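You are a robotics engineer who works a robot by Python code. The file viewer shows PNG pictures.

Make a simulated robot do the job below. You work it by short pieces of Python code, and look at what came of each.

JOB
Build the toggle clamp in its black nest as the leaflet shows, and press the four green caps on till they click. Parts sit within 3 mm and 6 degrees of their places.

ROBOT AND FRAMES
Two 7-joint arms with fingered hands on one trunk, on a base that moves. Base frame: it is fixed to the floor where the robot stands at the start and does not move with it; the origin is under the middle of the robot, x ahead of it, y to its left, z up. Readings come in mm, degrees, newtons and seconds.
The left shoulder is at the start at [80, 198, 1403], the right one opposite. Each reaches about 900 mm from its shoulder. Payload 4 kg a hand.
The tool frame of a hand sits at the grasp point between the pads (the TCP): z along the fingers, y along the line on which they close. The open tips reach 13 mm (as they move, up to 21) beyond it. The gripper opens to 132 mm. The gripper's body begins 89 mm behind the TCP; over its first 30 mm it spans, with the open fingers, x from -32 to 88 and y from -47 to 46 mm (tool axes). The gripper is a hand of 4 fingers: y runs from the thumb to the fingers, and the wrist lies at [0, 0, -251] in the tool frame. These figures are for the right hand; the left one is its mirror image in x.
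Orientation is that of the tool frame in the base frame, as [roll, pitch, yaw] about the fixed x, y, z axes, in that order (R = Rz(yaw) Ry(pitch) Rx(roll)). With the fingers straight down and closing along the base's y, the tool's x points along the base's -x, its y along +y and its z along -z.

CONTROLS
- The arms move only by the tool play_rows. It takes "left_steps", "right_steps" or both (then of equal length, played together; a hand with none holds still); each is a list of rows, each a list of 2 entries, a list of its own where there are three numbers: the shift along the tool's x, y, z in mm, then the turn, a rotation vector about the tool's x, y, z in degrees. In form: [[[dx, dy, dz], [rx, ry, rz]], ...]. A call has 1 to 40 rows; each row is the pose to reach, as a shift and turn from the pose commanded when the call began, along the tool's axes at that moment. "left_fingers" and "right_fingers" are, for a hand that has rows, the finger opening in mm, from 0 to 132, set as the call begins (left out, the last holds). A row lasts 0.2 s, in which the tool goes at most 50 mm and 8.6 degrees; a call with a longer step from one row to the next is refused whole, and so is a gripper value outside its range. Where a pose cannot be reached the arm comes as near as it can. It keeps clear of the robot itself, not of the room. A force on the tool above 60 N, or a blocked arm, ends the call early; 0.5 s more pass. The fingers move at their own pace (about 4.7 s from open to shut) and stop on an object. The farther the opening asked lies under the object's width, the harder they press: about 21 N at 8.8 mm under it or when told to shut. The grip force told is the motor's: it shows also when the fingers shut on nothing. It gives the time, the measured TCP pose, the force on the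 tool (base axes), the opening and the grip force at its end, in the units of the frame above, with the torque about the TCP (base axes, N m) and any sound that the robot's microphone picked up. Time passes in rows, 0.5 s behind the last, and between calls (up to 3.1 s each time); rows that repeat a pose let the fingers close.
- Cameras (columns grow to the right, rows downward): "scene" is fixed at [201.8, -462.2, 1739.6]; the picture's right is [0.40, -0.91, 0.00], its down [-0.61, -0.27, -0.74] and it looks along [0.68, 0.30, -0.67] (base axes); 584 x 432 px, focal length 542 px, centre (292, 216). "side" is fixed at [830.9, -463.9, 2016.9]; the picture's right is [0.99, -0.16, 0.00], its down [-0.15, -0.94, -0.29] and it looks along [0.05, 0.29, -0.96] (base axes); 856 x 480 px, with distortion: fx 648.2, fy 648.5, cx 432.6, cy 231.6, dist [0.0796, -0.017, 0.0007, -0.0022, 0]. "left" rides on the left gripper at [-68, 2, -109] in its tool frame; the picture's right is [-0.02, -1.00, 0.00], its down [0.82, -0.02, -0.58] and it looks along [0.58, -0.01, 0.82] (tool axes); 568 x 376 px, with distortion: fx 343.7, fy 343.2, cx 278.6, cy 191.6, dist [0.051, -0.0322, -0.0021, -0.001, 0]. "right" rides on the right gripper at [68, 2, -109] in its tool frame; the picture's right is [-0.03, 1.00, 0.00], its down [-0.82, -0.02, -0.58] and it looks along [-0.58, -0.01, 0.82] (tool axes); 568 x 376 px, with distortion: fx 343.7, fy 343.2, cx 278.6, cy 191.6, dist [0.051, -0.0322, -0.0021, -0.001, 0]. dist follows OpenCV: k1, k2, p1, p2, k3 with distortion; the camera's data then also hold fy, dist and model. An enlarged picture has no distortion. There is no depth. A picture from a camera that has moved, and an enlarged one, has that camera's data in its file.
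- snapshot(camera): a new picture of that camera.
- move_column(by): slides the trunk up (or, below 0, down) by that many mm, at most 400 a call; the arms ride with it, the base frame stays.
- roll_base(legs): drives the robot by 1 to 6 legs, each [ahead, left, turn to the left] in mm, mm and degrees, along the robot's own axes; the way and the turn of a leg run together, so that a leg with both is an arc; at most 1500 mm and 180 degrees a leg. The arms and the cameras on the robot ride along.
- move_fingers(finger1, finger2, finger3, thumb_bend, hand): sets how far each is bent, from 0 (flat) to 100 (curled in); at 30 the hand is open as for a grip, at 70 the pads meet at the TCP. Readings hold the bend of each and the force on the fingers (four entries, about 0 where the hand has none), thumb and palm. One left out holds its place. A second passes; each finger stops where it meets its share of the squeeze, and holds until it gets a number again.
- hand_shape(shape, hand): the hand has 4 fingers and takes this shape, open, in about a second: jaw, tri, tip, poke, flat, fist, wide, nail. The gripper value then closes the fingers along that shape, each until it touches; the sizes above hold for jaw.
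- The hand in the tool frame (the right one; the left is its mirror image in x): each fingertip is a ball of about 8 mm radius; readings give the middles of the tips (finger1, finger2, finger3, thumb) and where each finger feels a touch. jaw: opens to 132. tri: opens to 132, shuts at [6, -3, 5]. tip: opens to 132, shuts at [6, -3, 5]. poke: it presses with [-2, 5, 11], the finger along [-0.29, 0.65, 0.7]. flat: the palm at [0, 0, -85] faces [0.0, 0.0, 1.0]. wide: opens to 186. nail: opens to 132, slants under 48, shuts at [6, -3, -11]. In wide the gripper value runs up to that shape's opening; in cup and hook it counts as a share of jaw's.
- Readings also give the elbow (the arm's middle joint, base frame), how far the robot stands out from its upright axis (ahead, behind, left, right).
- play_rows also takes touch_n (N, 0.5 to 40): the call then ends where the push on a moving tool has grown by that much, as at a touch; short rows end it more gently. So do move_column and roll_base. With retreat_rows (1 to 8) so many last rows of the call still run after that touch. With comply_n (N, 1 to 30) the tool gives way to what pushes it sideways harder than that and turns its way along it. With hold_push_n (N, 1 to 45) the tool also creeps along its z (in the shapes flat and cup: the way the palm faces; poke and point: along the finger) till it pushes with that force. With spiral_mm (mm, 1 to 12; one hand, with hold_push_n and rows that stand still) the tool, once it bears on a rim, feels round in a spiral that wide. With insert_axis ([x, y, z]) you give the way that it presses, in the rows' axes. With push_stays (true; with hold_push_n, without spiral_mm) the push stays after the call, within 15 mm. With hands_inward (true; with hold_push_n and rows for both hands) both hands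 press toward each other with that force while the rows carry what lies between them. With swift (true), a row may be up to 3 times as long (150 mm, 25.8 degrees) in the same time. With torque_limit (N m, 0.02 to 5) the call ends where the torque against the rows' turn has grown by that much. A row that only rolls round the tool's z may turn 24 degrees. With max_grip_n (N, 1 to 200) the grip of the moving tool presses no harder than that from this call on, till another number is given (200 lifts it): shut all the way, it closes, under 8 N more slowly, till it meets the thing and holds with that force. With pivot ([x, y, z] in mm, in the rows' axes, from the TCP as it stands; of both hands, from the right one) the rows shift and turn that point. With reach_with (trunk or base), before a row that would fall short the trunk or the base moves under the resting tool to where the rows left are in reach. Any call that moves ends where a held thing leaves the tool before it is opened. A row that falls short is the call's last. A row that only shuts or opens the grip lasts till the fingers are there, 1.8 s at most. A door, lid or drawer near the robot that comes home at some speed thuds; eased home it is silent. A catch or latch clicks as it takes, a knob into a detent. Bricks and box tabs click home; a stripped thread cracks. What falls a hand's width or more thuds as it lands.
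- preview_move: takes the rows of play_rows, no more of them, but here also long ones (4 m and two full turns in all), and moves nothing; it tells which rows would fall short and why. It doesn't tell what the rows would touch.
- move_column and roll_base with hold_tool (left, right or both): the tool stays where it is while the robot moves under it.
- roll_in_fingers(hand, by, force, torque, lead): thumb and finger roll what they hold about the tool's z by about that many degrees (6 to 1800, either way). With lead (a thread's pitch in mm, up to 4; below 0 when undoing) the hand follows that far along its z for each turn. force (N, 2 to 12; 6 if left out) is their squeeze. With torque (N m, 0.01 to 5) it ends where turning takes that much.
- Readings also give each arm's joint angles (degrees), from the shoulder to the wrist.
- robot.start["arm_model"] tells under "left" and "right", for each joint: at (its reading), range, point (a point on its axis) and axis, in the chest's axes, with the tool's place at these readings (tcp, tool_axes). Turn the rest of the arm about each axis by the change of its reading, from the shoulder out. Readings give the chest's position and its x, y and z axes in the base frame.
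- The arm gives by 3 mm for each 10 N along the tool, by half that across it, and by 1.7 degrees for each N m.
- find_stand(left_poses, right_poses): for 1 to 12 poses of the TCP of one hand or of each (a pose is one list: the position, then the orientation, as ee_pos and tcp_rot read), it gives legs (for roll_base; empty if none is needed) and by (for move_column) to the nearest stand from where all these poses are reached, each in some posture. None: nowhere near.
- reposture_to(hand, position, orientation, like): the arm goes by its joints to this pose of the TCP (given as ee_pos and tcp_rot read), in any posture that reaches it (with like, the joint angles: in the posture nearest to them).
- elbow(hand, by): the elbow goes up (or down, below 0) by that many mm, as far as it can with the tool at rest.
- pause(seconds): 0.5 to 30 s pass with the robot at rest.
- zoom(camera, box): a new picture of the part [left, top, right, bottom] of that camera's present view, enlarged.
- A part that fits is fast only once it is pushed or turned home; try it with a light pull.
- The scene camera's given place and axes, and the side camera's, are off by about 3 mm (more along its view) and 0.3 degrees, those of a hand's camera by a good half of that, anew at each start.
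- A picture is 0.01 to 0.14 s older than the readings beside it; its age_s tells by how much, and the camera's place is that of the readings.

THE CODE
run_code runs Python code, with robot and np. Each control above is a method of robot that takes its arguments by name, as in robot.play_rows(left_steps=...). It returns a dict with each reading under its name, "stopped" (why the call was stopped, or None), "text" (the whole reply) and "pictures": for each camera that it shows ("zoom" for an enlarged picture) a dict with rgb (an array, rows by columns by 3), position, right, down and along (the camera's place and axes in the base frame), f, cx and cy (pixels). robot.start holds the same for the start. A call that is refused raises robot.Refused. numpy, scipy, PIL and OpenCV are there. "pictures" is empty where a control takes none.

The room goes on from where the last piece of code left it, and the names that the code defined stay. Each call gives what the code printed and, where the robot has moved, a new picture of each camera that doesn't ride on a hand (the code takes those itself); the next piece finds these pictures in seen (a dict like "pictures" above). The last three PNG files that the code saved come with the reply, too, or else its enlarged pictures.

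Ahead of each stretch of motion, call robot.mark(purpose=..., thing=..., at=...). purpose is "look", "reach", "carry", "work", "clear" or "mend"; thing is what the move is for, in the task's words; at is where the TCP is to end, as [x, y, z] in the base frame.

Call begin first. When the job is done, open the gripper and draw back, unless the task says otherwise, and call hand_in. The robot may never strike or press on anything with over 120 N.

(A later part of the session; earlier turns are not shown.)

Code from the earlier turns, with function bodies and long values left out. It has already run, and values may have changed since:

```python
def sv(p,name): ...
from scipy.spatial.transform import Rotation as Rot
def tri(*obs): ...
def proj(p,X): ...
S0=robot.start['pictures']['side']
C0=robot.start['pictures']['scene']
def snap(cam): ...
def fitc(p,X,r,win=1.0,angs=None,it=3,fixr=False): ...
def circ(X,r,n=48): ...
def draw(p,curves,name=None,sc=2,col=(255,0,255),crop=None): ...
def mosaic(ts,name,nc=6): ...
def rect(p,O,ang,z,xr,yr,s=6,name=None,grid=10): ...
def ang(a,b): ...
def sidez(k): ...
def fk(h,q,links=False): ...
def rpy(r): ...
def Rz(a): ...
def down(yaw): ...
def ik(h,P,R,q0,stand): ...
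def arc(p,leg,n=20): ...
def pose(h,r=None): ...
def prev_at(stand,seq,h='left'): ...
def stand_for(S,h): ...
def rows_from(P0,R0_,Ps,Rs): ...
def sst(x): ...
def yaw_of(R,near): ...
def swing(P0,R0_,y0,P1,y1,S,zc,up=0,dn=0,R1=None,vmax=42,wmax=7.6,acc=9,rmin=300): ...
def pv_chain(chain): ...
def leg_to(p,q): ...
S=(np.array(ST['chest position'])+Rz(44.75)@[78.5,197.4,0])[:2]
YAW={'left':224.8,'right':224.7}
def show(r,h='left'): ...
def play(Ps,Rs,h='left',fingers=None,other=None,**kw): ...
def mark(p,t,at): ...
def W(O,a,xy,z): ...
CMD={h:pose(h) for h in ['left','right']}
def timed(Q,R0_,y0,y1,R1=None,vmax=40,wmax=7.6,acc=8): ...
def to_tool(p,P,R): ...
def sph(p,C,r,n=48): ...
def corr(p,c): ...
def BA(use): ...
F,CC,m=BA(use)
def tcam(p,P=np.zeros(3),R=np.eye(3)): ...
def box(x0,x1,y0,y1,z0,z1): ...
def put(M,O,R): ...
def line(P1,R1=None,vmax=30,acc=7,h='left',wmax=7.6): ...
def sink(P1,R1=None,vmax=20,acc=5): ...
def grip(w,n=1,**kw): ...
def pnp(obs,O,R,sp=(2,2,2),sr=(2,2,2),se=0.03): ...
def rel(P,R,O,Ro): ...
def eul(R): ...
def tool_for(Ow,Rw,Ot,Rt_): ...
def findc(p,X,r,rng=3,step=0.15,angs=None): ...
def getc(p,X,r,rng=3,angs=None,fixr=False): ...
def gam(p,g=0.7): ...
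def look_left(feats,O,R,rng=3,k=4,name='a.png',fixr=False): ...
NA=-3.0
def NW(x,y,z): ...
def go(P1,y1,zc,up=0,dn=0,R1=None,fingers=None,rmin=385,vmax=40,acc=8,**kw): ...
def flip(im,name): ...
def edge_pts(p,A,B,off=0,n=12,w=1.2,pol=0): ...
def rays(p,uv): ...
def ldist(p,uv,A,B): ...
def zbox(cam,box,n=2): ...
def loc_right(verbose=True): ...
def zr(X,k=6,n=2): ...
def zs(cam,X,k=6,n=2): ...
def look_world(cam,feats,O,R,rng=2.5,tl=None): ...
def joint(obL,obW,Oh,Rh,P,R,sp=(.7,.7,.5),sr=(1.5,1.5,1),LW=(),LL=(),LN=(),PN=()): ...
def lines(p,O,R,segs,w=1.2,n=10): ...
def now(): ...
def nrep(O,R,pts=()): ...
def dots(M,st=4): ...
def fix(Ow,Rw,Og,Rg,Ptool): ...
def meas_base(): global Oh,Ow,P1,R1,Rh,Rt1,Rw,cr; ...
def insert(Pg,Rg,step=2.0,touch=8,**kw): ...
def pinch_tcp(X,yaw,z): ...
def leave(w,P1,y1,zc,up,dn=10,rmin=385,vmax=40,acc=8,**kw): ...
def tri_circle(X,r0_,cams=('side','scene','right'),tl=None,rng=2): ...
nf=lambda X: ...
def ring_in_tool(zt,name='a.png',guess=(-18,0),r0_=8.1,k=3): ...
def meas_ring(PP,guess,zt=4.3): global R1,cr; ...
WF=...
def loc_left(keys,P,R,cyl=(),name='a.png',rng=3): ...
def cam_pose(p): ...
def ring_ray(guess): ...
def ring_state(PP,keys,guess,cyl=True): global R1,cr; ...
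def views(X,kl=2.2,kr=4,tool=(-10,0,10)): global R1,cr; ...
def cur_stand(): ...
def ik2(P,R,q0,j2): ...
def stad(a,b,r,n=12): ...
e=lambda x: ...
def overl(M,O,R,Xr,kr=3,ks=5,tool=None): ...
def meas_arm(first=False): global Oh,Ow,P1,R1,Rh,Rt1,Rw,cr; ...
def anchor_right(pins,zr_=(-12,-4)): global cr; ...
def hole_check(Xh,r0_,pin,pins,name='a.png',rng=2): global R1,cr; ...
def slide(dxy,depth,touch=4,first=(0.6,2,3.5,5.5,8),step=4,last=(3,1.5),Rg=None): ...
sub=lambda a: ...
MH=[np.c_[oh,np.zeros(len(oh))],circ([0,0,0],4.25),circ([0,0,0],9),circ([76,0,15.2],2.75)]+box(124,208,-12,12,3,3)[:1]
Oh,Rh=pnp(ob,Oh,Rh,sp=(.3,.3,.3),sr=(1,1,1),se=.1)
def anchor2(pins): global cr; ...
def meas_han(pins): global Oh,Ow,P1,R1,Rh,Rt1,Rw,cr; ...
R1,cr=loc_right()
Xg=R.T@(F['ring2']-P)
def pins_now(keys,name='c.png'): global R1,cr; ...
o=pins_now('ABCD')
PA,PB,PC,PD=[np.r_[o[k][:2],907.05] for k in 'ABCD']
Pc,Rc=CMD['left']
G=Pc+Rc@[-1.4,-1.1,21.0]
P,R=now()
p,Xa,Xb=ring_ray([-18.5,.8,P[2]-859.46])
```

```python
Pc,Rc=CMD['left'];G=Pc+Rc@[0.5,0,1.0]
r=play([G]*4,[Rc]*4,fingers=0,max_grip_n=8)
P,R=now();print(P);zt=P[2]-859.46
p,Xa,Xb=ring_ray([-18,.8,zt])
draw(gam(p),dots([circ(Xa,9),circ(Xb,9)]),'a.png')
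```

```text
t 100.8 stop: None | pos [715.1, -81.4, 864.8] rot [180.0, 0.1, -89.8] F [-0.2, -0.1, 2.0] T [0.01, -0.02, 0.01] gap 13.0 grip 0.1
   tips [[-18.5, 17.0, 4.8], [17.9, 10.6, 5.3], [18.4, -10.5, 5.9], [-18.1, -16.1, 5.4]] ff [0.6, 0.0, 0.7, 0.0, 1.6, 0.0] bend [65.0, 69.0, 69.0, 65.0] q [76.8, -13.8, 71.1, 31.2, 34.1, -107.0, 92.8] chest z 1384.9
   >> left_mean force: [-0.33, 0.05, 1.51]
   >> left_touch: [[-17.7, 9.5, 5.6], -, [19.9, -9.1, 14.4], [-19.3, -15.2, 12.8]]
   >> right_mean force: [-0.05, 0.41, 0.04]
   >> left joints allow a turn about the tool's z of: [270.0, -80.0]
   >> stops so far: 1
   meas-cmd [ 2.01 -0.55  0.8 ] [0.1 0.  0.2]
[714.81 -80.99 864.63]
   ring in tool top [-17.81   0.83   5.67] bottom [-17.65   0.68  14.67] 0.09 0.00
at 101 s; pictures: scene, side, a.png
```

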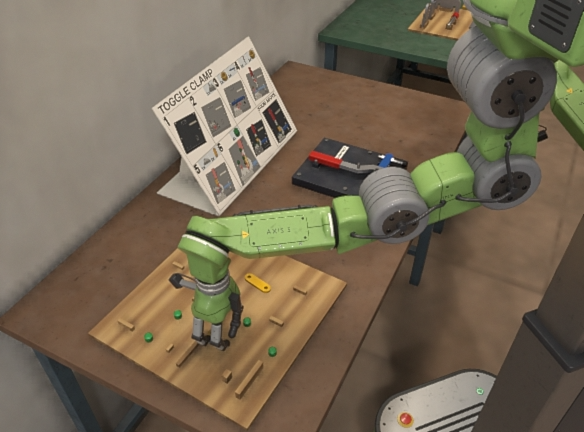

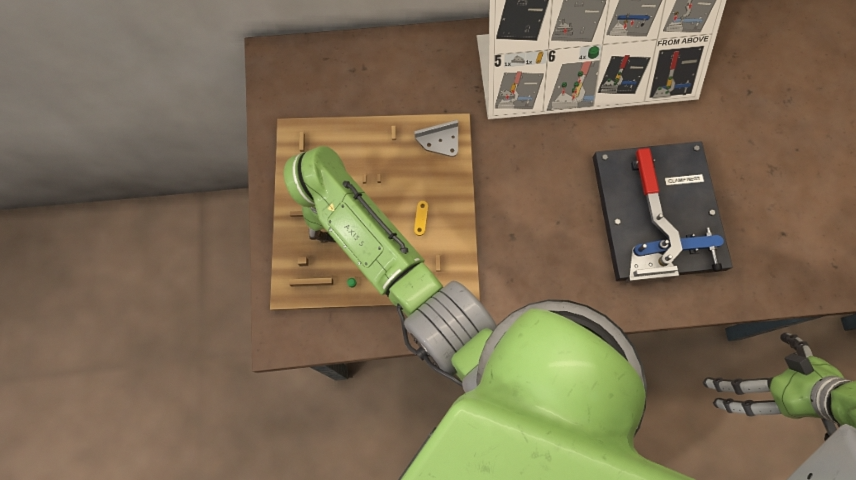

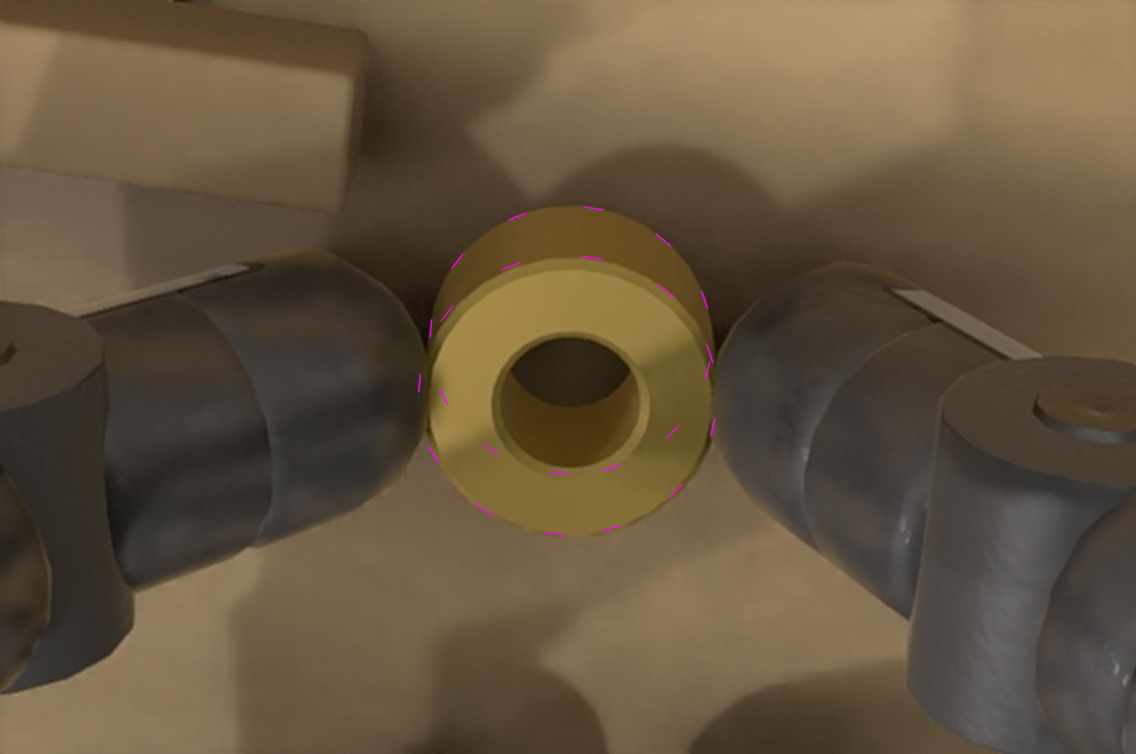

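```python
def carry(P1,y1,zc,up=14,dn=5,R1=None,wait=1,vmax=40,acc=6,rmin=385,**kw):
    Ps,Rs=swing(*CMD['left'],YAW['left'],P1,y1,S,zc,up=up,dn=dn,R1=R1,vmax=vmax,acc=acc,rmin=rmin)
    Ps=[CMD['left'][0]+[0,0,0.3*(i+1)] for i in range(wait)]+Ps;Rs=[CMD['left'][1]]*wait+Rs
    t=robot.preview_move(left_steps=rows_from(*CMD['left'],Ps,Rs))['text'].split('\n')[0];print(len(Ps),t);assert 'short' not in t
    return play(Ps,Rs,**kw)
CMD['left']=(CMD['left'][0]+[1.0,-0.5,0],Rz(0.08)@CMD['left'][1])
Xr=np.array([-18.0,0.9,14.4]);G=PA+[0.5,0,8]-down(180)@Xr
mark('carry','second brass spacer',np.r_[G[:2],896])
r=carry(G,180,938)
sv(snap('left'),'c.png')
P1,Rt1,Xa,Xb,Xu=ring_state(PA,['B','C'],[-18,.9,4.4])
```

```text
23 every row is in reach
t 106.4 stop: None | pos [1229.4, -214.0, 927.4] rot [-179.9, 0.2, 180.0] F [0.5, 0.2, -0.8] T [0.01, -0.01, 0.0] gap 9.3 grip 3.2
   tips [[-18.2, 14.6, 4.7], [18.6, 6.1, 3.6], [18.1, -5.7, 4.8], [-17.6, -14.9, 5.3]] ff [3.1, 0.0, 0.0, 0.0, 3.0, 0.1] bend [66.0, 71.0, 71.0, 66.0] q [-6.4, -34.8, 91.0, 40.6, 40.6, -119.3, 92.2] chest z 1381.8
   >> left_touch: [[-18.2, 8.7, 5.0], -, -, [-17.2, -8.8, 5.3]]
   >> left joints allow a turn about the tool's z of: [290.0, -80.0]
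   >> stops so far: 1
   meas-cmd [ 0.32  0.42 -2.05] [-0.1 -0.2 -0. ]
    B d [-0.49  0.29  0.  ] r 2.79 e 0.067
    C d [-1.53 -0.48  0.  ] r 2.99 e 0.118
Traceback (most recent call last):
  File "code41", line 14, in ring_state
    P,R=now();P1,Rt1=loc_left(keys,P+[-1.2,0,0],R,cyl=[(PP-[0,0,22],PP-[0,0,13])] if cyl else (),rng=2,name='a.png');print('   tcp',P1,'cmd',CMD['left'][0])
                     ~~~~~~~~^^^^^^^^^^^^^^^^^^^^^^^^^^^^^^^^^^^^^^^^^^^^^^^^^^^^^^^^^^^^^^^^^^^^^^^^^^^^^^^^^^^^^^^
  File "code39", line 4, in loc_left
    O,Ro=rel(P,R,np.zeros(3),np.eye(3));ob=look_left({k:WF[k] for k in keys},O,Ro,rng=rng,name=name,k=5) if keys else {}
                                           ~~~~~~~~~^^^^^^^^^^^^^^^^^^^^^^^^^^^^^^^^^^^^^^^^^^^^^^^^^^^^
  File "code25", line 20, in look_left
    if name: mosaic(tl,name,len(tl))
             ~~~~~~^^^^^^^^^^^^^^^^^
  File "code9", line 48, in mosaic
    Image.fromarray(np.vstack([np.hstack(ts[i:i+nc]) for i in range(0,len(ts),nc)])).save(name)
    ~~~~~~~~~~~~~~~~~~~~~~~~~~~~~~~~~~~~~~~~~~~~~~~~~~~~~~~~~~~~~~~~~~~~~~~~~~~~~~~~~~~~~^^^^^^
ValueError: cannot write empty image
at 106 s; pictures: scene, side, c.png
```

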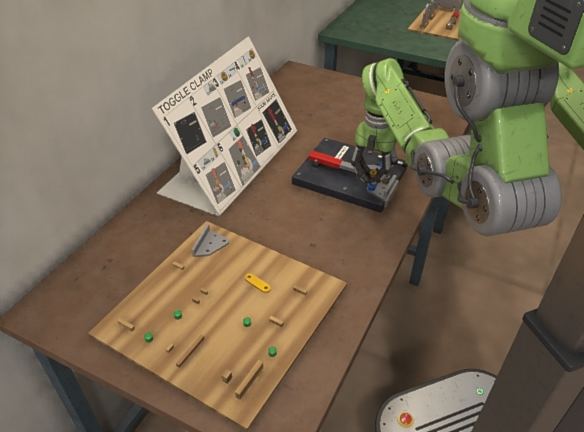

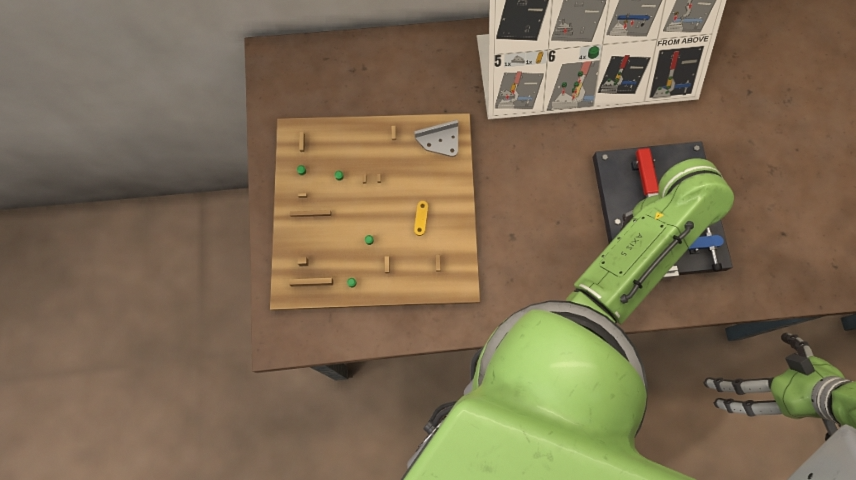

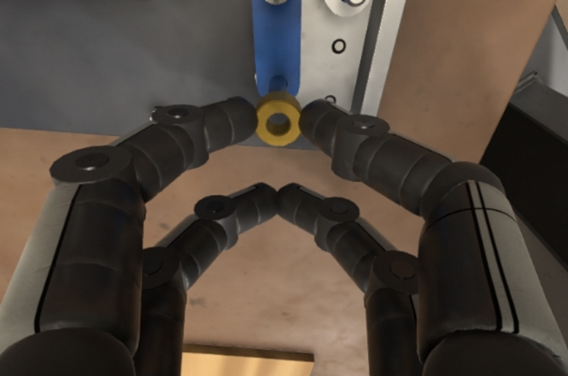

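```python
P1,Rt1,Xa,Xb,Xu=ring_state(PA,['n2'],[-18,.9,4.4]);Xt=P1+Rt1@Xa
pc=zs('scene',PA,n=3);uv=proj(pc,Xu);draw(gam(pc),dots([circ(Xt,9),circ(Xu,9),circ(PA,2.75)]),'c.png',sc=4,crop=(uv[0],uv[1],80))
```

```text
n2 d [-0.45  0.29  0.  ] r 1.91 e 0.002
   left loc [ 0.45 -0.23  0.12 -0.01 -0.01 -0.  ] cost 1.6
   tcp [1228.66 -214.35  928.65] cmd [1229.08 -214.42  929.45]
   ring in tool top [-17.36   0.5    4.9 ] bottom [-17.2    0.54  13.9 ] 0.03 0.04
   ring-pin top [-0.54 -0.35 16.75] bottom [-0.67 -0.32  7.75]
   right loc 6 [-0.88 -1.85  0.92 -0.02  0.17  0.04] cost 6.7
at 106 s; pictures: a.png, b.png, c.png
```

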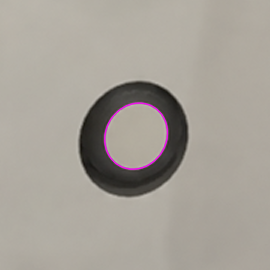

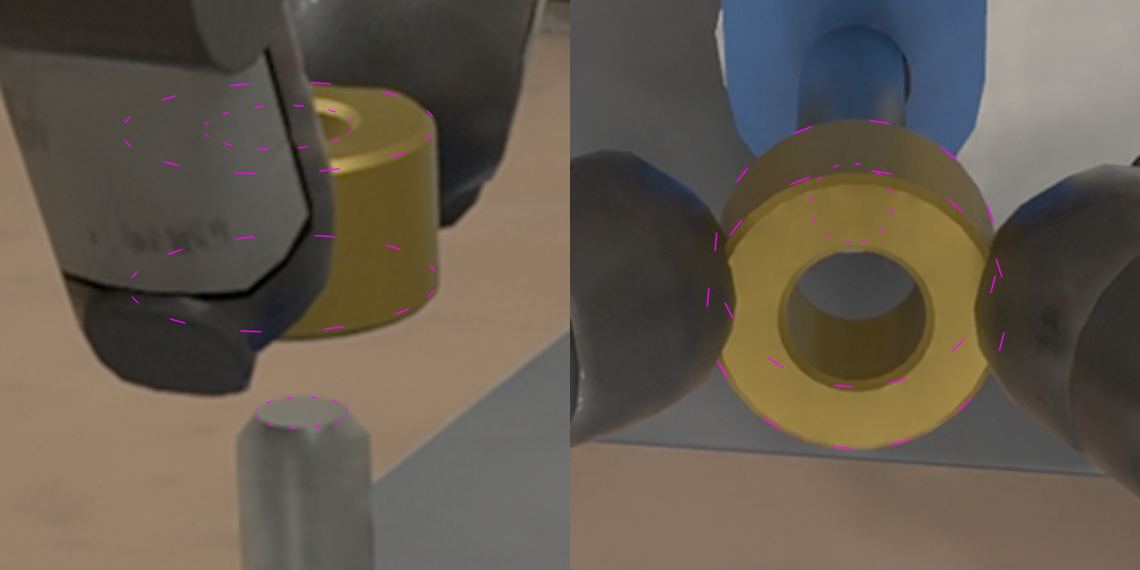

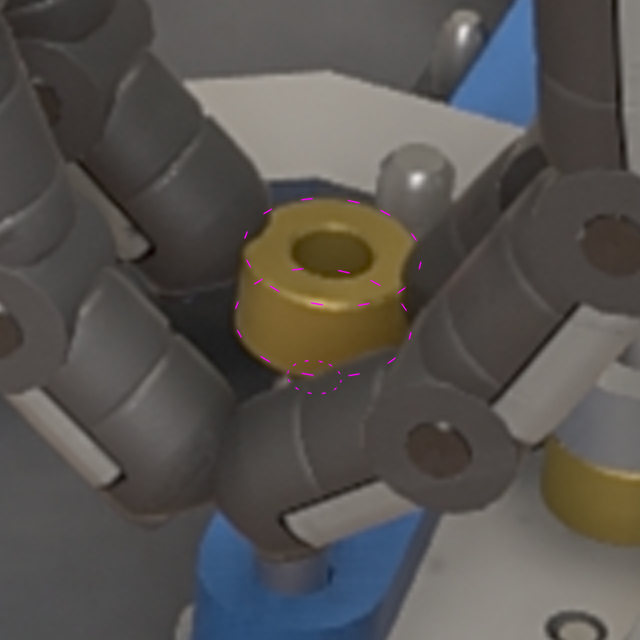

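```python
r=slide(np.array([0.8,0.1]),32.6,touch=2.5,first=(1.5,4,6,7.7,9.4,11.5,14.5))
views(PA-[0,0,15])
```

```text
t 109.3 stop: None | pos [1229.2, -214.1, 894.6] rot [-179.8, 0.1, 180.0] F [1.0, -0.4, -0.1] T [-0.01, -0.01, -0.02] gap 9.9 grip 4.2
   tips [[-18.4, 15.5, 5.7], [18.6, 6.1, 3.6], [18.1, -5.7, 4.8], [-18.2, -13.5, 4.5]] ff [3.6, 0.0, 0.1, 0.1, 3.5, 0.1] bend [65.0, 71.0, 71.0, 66.0] q [-6.5, -32.7, 85.7, 40.1, 37.6, -113.7, 89.2] chest z 1381.8
   >> left_touch: [[-18.9, 9.7, 5.1], -, -, [-17.3, -8.2, 4.7]]
   >> left joints allow a turn about the tool's z of: [280.0, -80.0]
   >> stops so far: 1
   meas-cmd [-0.68  0.22 -2.25] [-0.2 -0.1 -0. ]
at 109 s; pictures: scene, side, a.png, b.png, c.png
```

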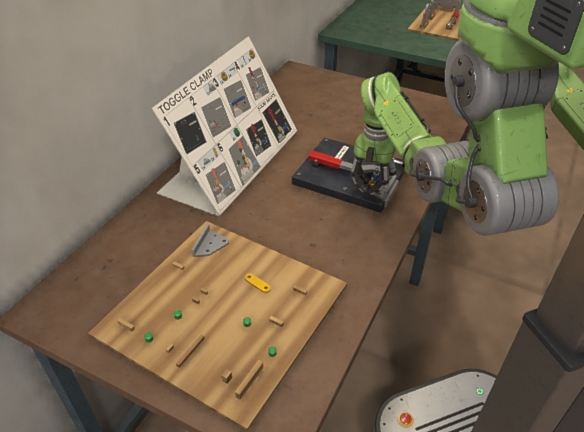

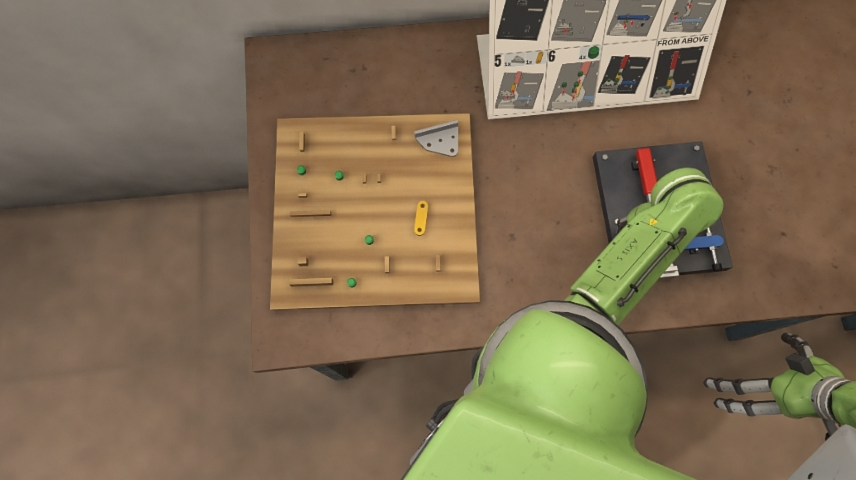

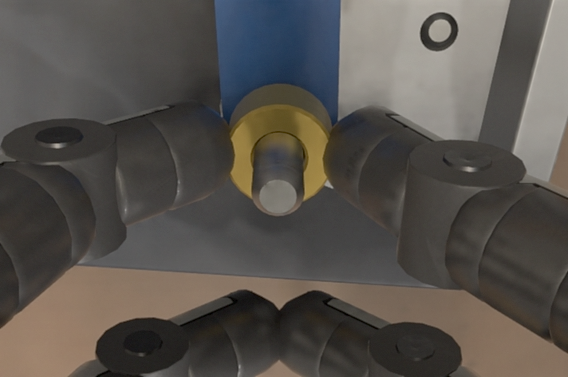

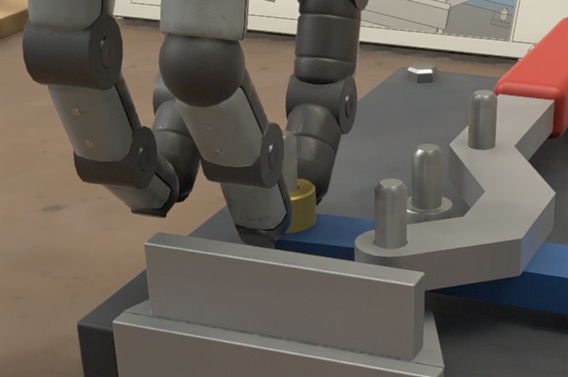

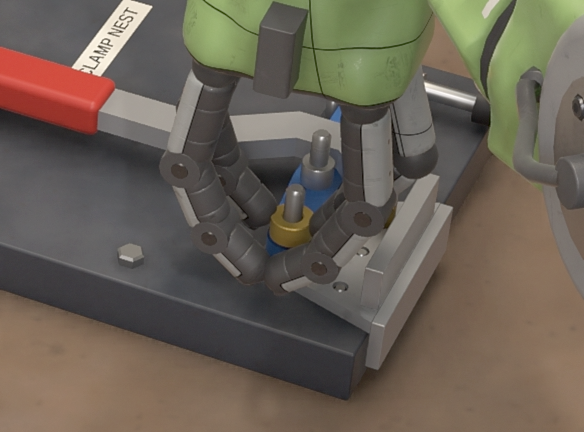

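```python
print('leaflet',tri((S0,(489,118)),(C0,(218,214))),tri((S0,(490,52)),(C0,(184,160))))
TA=ang(F['th1'],F['th2']);TA2=ang(F['tA'],F['tB'])-ang([10,27],[50,3]);print(TA,TA2);TA=187.44;TO=F['th1']
GT=W(TO,TA,(20,-21.6),855.46+11+5)
CMD['left']=(CMD['left'][0]+[-0.2,0.2,-1.3],Rot.from_rotvec(np.radians([-0.1,-0.1,0])).as_matrix()@CMD['left'][1])
mark('reach','top plate',GT)
r=leave(23,GT+[0,0,27],TA,935,up=28,dn=6,acc=7)
P,R=now();print(P-CMD['left'][0],eul(R))
ot=np.array([[72,-19],[60,7.5],[57.5,11],[15,36.5],[10,38],[4,36],[0,31],[-16,-19]],float)
MT=[np.c_[ot,np.zeros(len(ot))]]+box(-16,72,-24.3,-19,-6,18)+[circ([0,0,0],3.25),circ([26,0,0],3.25),circ([10,27,0],4.25),circ([50,3,0],4.25)]
FT={'A':([10,27,0],4.25),'B':([50,3,0],4.25),'h1':([0,0,0],3.27),'h2':([26,0,0],3.27)}
Oh,Rh=rel(P,R,TO,Rz(TA));draw(gam(tcam(snap('left'))),put(dots(MT),Oh,Rh),'a.png')
o=pins_now('ABCD');print(np.linalg.norm(o['C']-o['D']));sv(zs('side',NW(40,30,890),k=6,n=1),'b.png')
```

```text
leaflet (array([1033.65,  104.46,  847.03]), np.float64(0.17)) (array([1033.58,  172.89,  986.7 ]), np.float64(7.13))
-172.57221447815436 187.44227729387256
19 every row is in reach
t 114.9 stop: None | pos [929.3, 88.2, 899.1] rot [179.9, 0.0, -172.4] F [-0.6, -0.8, -0.2] T [-0.02, 0.0, -0.03] gap 23.3 grip 0.0
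   tips [[-17.3, 19.4, 4.9], [17.0, 19.0, 5.1], [17.8, -19.3, 5.2], [-17.9, -19.4, 5.2]] ff [0.1, 0.1, 0.0, 0.0, 0.0, 0.0] bend [63.0, 63.0, 63.0, 63.0] q [46.0, 19.8, 49.4, 19.2, 33.9, -106.9, 40.9] chest z 1381.9
   >> left joints allow a turn about the tool's z of: [220.0, -130.0]
   >> stops so far: 1
   meas-cmd [-0.76 -0.7   0.64] [0.1  0.01 0.16]
[ 0.08 -0.24  1.58] [ 179.92   -0.03 -172.44]
   right loc 6 [-0.04 -1.03 -0.55 -0.09  0.14 -0.01] cost 6.1
   anchor [[-0.01, -0.0, 0.0], [-0.12, -0.04, 0.0]]
A [1246.48 -213.55  907.17] [  9.7   27.08 907.17] 0.01
B [1285.32 -239.26  907.09] [ 49.82   3.43 907.09] 0.04
C [1286.73 -212.11  906.99] [ 49.82  30.62 906.99] 0.02
D [1289.08 -163.21  906.88] [ 49.6   79.58 906.88] 0.03
48.95926409967026
at 115 s; pictures: scene, side, a.png, c.png, b.png
```

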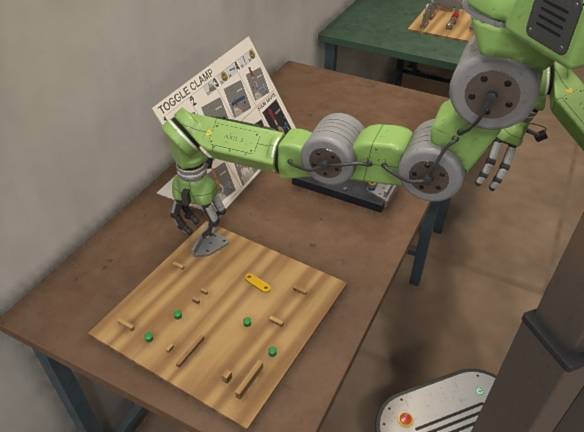

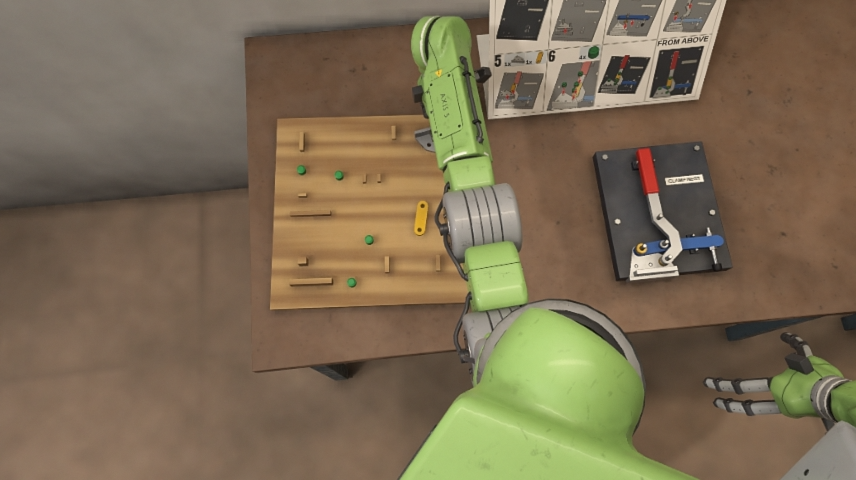

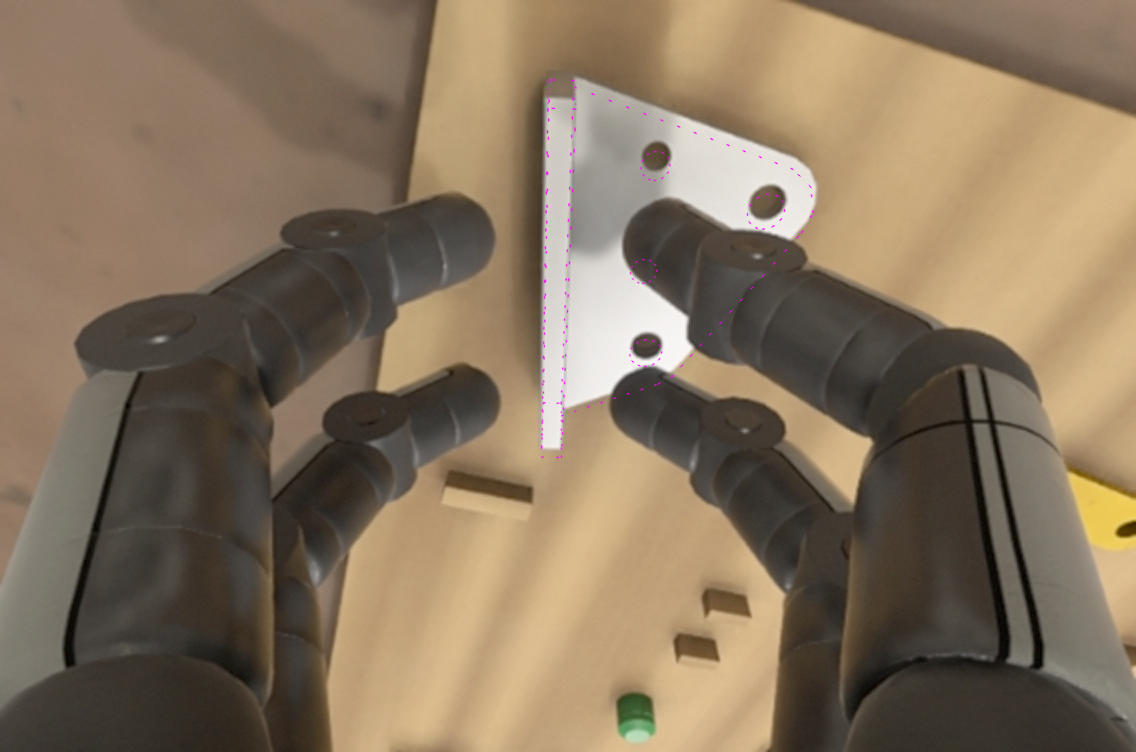

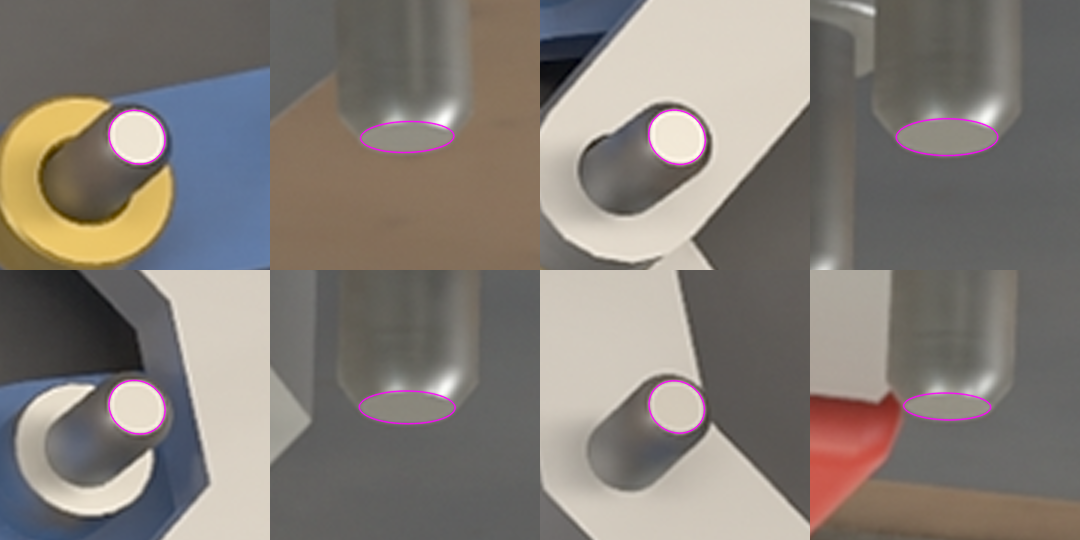

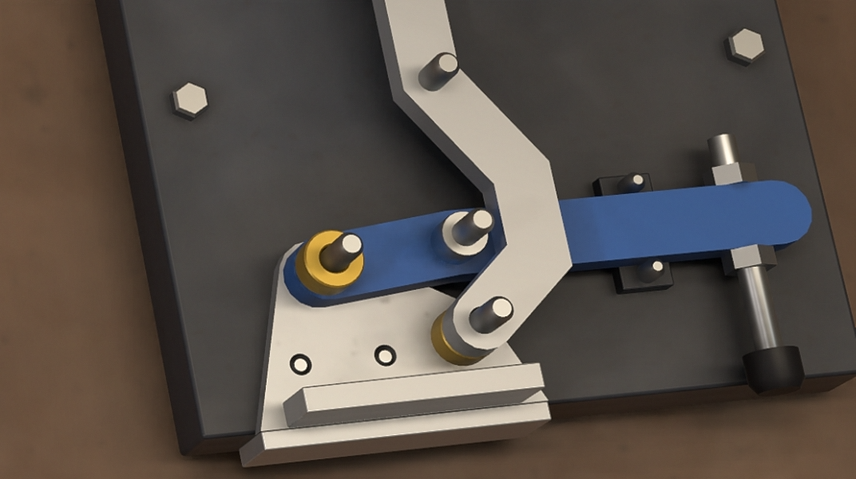

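```python
PA,PB,PC,PD=[np.r_[(o[k][:2]+WF[k][0][:2])/2,907.05] for k in 'ABCD'];WF.update(A=(PA,2.75),B=(PB,2.75),C=(PC,2.75),D=(PD,2.75))
ob=look_left({k:FT[k] for k in['A','B','h1']},Oh,Rh,rng=3.5,name=None);Oh,Rh=pnp(ob,Oh,Rh,sp=(2,2,.8),sr=(.1,.1,.3),se=.08);T=-Rh.T@Oh;print('tcp in plate frame',T,eul(Rh))
Pc,Rc=CMD['left'];d=Rz(TA)@(np.array([20,-21.0,16.0])-T);print(d)
r=play(*sink(Pc+d,Rc,vmax=8,acc=3),fingers=15)
Oh=Oh-Rc.T@d;ob=look_left({k:FT[k] for k in['B','h2']},Oh,Rh,rng=2.5,name='b.png')
draw(gam(tcam(snap('left'))),put(dots(MT),Oh,Rh),'a.png')
```

```text
A d [-2.04  0.06  0.  ] r 4.28 e 0.021
    B d [-2.13  0.2   0.  ] r 4.26 e 0.023
    h1 d [-1.95  0.09  0.  ] r 3.35 e 0.015
   pnp change [-1.78 -0.21  0.42 -0.   -0.01 -0.12] cost 0.7
tcp in plate frame [ 21.73 -21.56  45.  ] [-179.92   -0.05    0.  ]
[  1.79  -0.33 -29.  ]
t 116.4 stop: None | pos [930.7, 88.0, 871.9] rot [180.0, 0.0, -172.4] F [0.1, -0.4, -0.1] T [0.0, 0.01, 0.03] gap 15.3 grip 0.0
   tips [[-17.5, 14.9, 5.4], [18.2, 15.1, 4.4], [18.0, -14.6, 5.2], [-18.1, -16.5, 5.5]] ff [0.1, 0.0, 0.1, 0.0, 0.0, 0.1] bend [66.0, 65.0, 66.0, 65.0] q [45.8, 22.0, 43.7, 18.9, 31.4, -101.6, 38.6] chest z 1381.9
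   >> left joints allow a turn about the tool's z of: [210.0, -130.0]
   >> stops so far: 1
   meas-cmd [-1.15 -0.58  2.44] [-0.   -0.    0.16]
    B d [0.28 0.55 0.  ] r 4.35 e 0.118
    h2 d [ 0.06 -0.8   0.  ] r 3.34 e 0.008
at 116 s; pictures: scene, side, b.png, a.png
```

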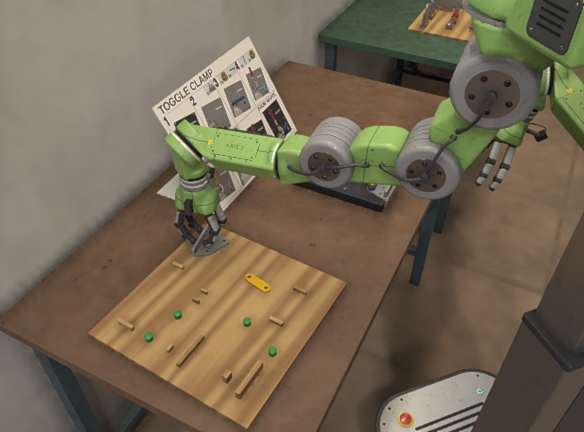

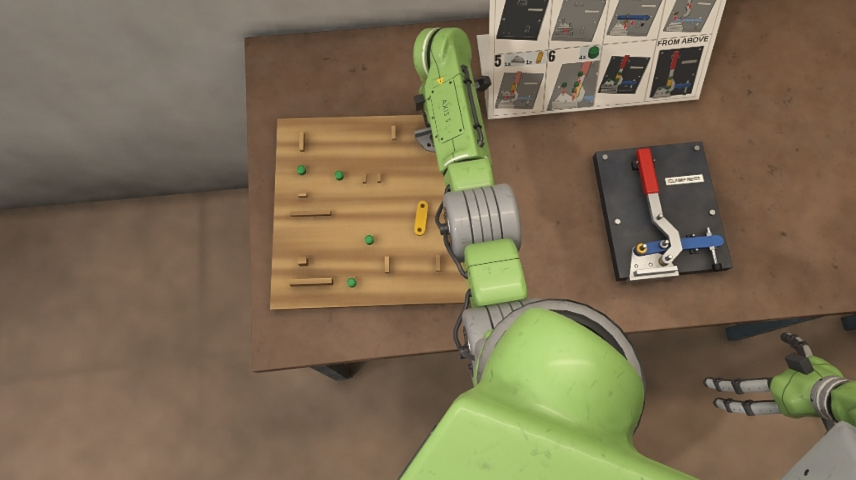

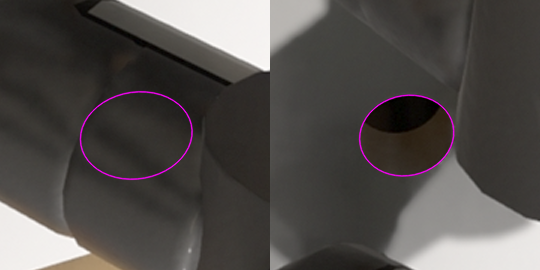

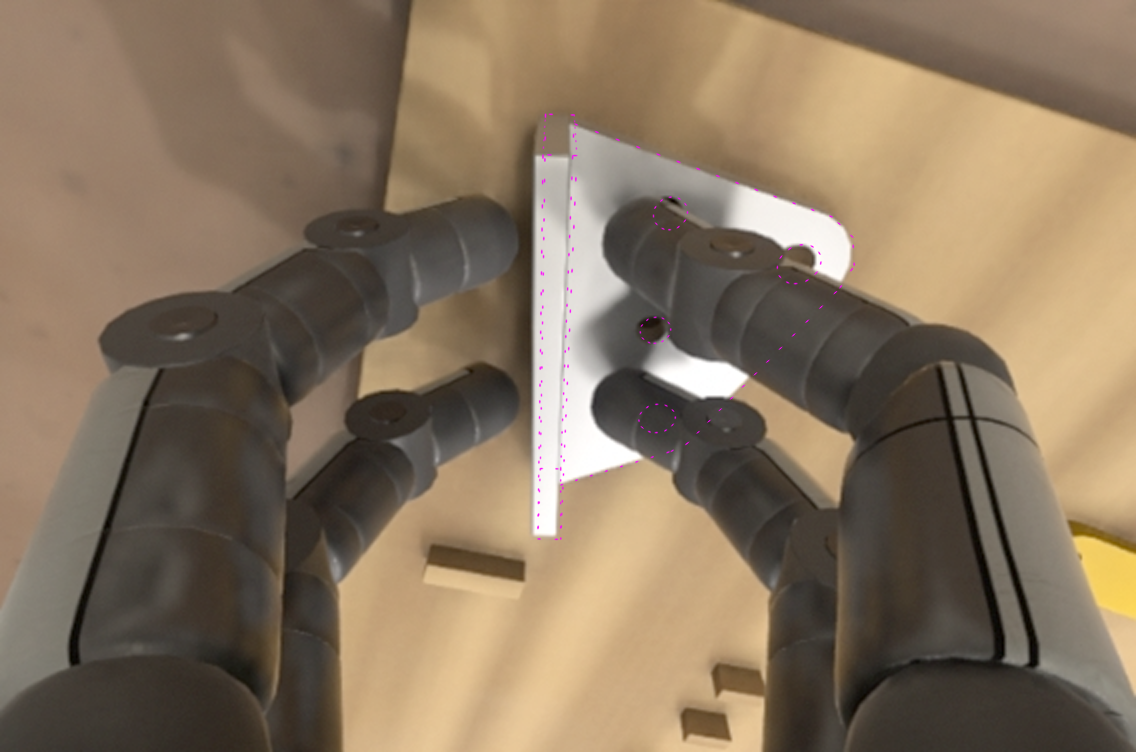

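```python
Pc,Rc=CMD['left'];G=Pc+Rc@[0,0.7,0.2]
r=play([G]*3,[Rc]*3,fingers=0,max_grip_n=200)
mark('carry','top plate',NW(20,-21,914))
r=play(*line(CMD['left'][0]+[0,0,18],vmax=8,acc=3))
draw(gam(tcam(snap('left'))),put(dots(MT),Oh,Rh),'a.png');P,R=now();draw(gam(zs('scene',P-[0,20,10],k=6,n=2)),put(dots(MT),P+R@Oh,R@Rh),'c.png')
```

```text
t 118.0 stop: None | pos [931.9, 88.0, 869.8] rot [180.0, 0.0, -172.4] F [-0.5, 0.4, 0.2] T [0.02, 0.0, -0.05] gap 2.1 grip 21.0
   tips [[-17.9, 9.4, 4.7], [18.4, 8.4, 4.8], [18.3, -7.7, 4.1], [-19.2, -7.3, 4.6]] ff [18.6, 19.2, 18.1, 0.0, 19.6, 0.0] bend [70.0, 70.0, 70.0, 70.0] q [45.8, 22.0, 43.6, 18.9, 31.4, -101.4, 38.5] chest z 1381.9
   >> left_mean force: [-0.47, -0.09, 0.06]
   >> left_touch: [[-18.8, 4.8, 5.3], [18.2, 2.2, 4.8], [19.5, -3.2, 4.3], [-17.4, -1.7, 5.6]]
   >> right_mean force: [0.22, -0.16, -0.18]
   >> left joints allow a turn about the tool's z of: [210.0, -130.0]
   >> stops so far: 1
   meas-cmd [ 0.14 -1.27  0.54] [-0.   -0.    0.16]
t 119.4 stop: None | pos [930.1, 89.0, 889.1] rot [179.9, 0.1, -172.4] F [-0.2, 0.1, -1.2] T [0.06, -0.01, 0.06] gap 2.1 grip 20.5
   tips [[-17.9, 9.4, 4.7], [18.4, 8.4, 4.8], [18.3, -7.7, 4.1], [-19.2, -7.3, 4.6]] ff [18.6, 18.7, 18.1, 0.0, 19.2, 0.1] bend [70.0, 70.0, 70.0, 70.0] q [45.9, 20.6, 47.5, 18.8, 32.9, -104.8, 40.0] chest z 1381.9
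   >> left_touch: [[-18.3, 4.0, 5.4], [18.3, 3.1, 5.3], [18.6, -2.3, 4.1], [-18.1, -1.4, 5.4]]
   >> left joints allow a turn about the tool's z of: [220.0, -130.0]
   >> stops so far: 1
   meas-cmd [-1.66 -0.27  1.84] [ 0.11 -0.09  0.16]
at 119 s; pictures: scene, side, a.png, c.png
```

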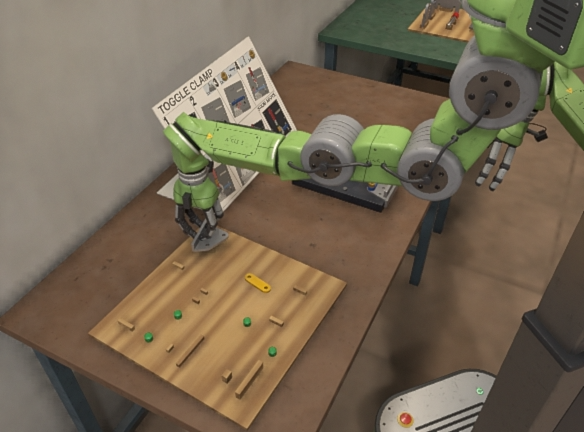

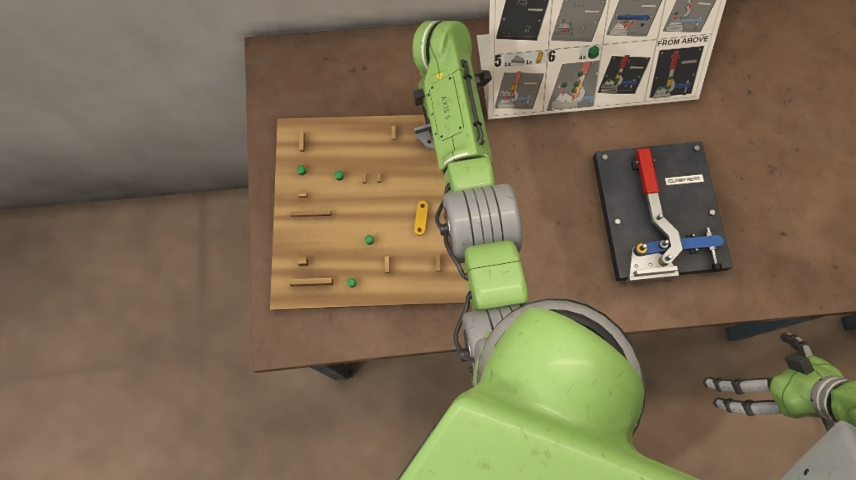

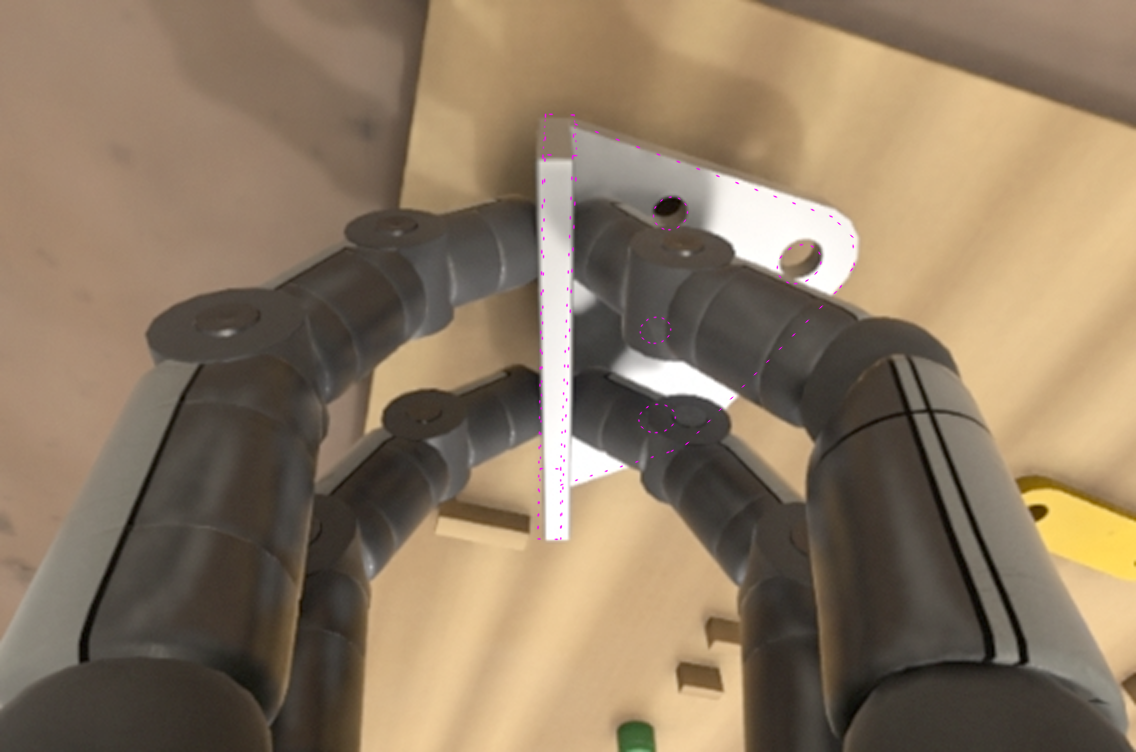

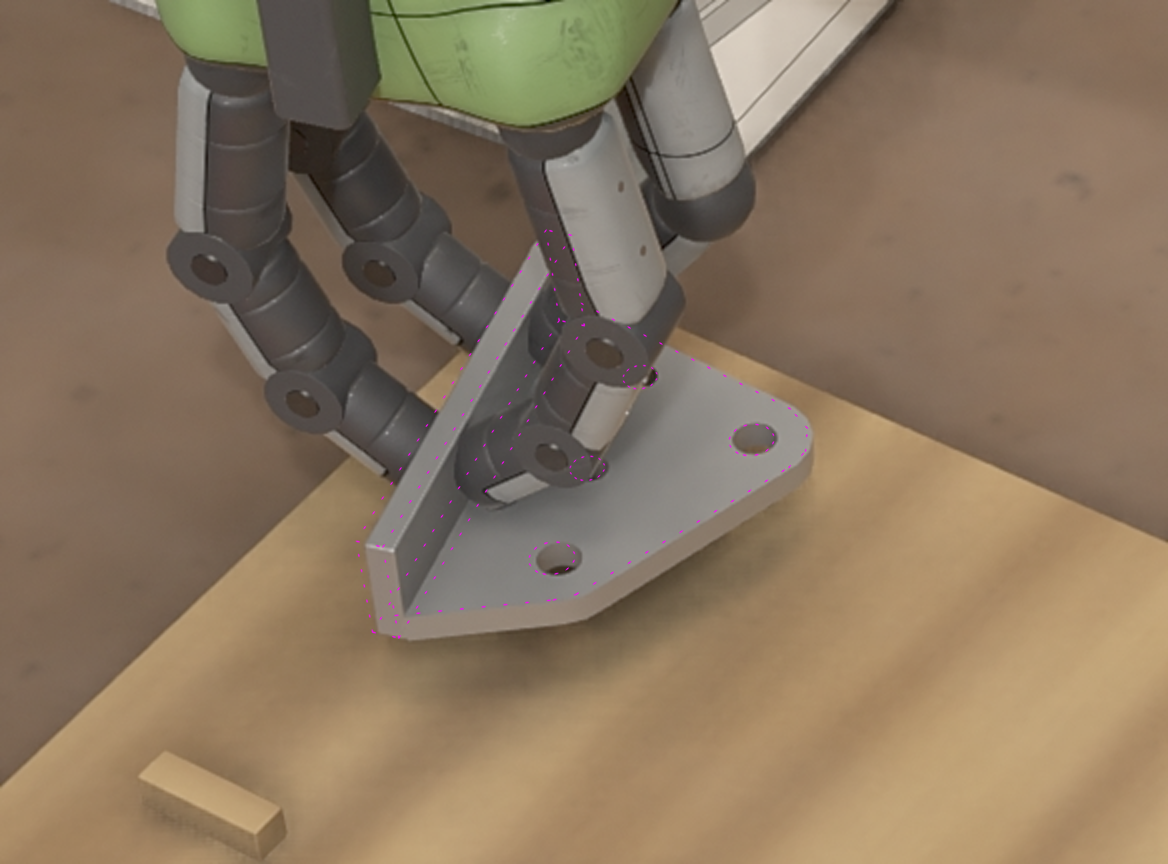

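```python
Oh=Oh+[0,0,-0.5]
ob=look_left({k:FT[k] for k in['A','h1']},Oh,Rh,rng=2.5,name=None);Oh,Rh=pnp(ob,Oh,Rh,sp=(.7,.7,.3),sr=(1,.3,1.5),se=.08);print(-Rh.T@Oh,eul(Rh))
BAn=ang(PA,PB)-ang([10,27],[50,3]);BOn=(PA+PB)/2-Rz(BAn)@[30,15,0];print(BAn,nf(BOn))
CMD['left']=(CMD['left'][0]+[-0.3,-0.6,1.3],Rz(0.08)@CMD['left'][1])
G,Rg=tool_for(np.r_[BOn[:2],907.05+6+9],Rz(BAn),Oh,Rh);print(G,eul(Rg))
r=carry(G,-3,946,up=0,dn=3,R1=Rg,wait=0,acc=7)
R1,cr=loc_right();P,R=now()
draw(gam(tcam(snap('left'))),put(dots(MT),Oh,Rh),'a.png');overl(MT,P+R@Oh,R@Rh,NW(28,0,915),kr=3.5,ks=6)
```

```text
A d [-1.26  0.07  0.  ] r 4.27 e 0.020
    h1 d [-0.27 -0.03  0.  ] r 3.32 e 0.018
   pnp change [ 0.38 -0.74 -0.01 -0.57 -0.02 -1.67] cost 1.6
[ 19.62 -21.77  15.48] [179.51  -0.07  -1.67]
-2.569254977249063 [ -0.08   0.04 907.05]
[1253.92 -262.66  937.53] [-179.51   -0.05   -4.24]
31 every row is in reach
t 126.6 stop: None | pos [1252.5, -263.8, 936.3] rot [-179.4, 0.0, -4.0] F [0.0, -0.2, -2.6] T [-0.05, 0.03, -0.04] gap 1.3 grip 20.8
   tips [[-17.9, 9.4, 4.7], [18.4, 8.4, 4.8], [18.3, -7.7, 4.1], [-19.2, -7.3, 4.6]] ff [18.9, 19.3, 19.1, 0.2, 19.1, 0.0] bend [70.0, 70.0, 70.0, 70.0] q [-15.2, -29.2, 72.4, 63.2, 49.4, -134.4, -73.7] chest z 1380.5
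   >> left_touch: [[-19.3, 2.7, 4.9], [18.0, 2.8, 5.5], [18.8, -3.2, 3.6], [-18.6, -1.9, 4.8]]
   >> left joints allow a turn about the tool's z of: [120.0, -250.0]
   >> stops so far: 1
   meas-cmd [-1.42 -1.14 -1.23] [0.11 0.05 0.24]
   right loc 5 [-0.09 -0.67  0.75  0.04  0.13  0.06] cost 3.5
at 127 s; pictures: scene, side, a.png, b.png, c.png
```

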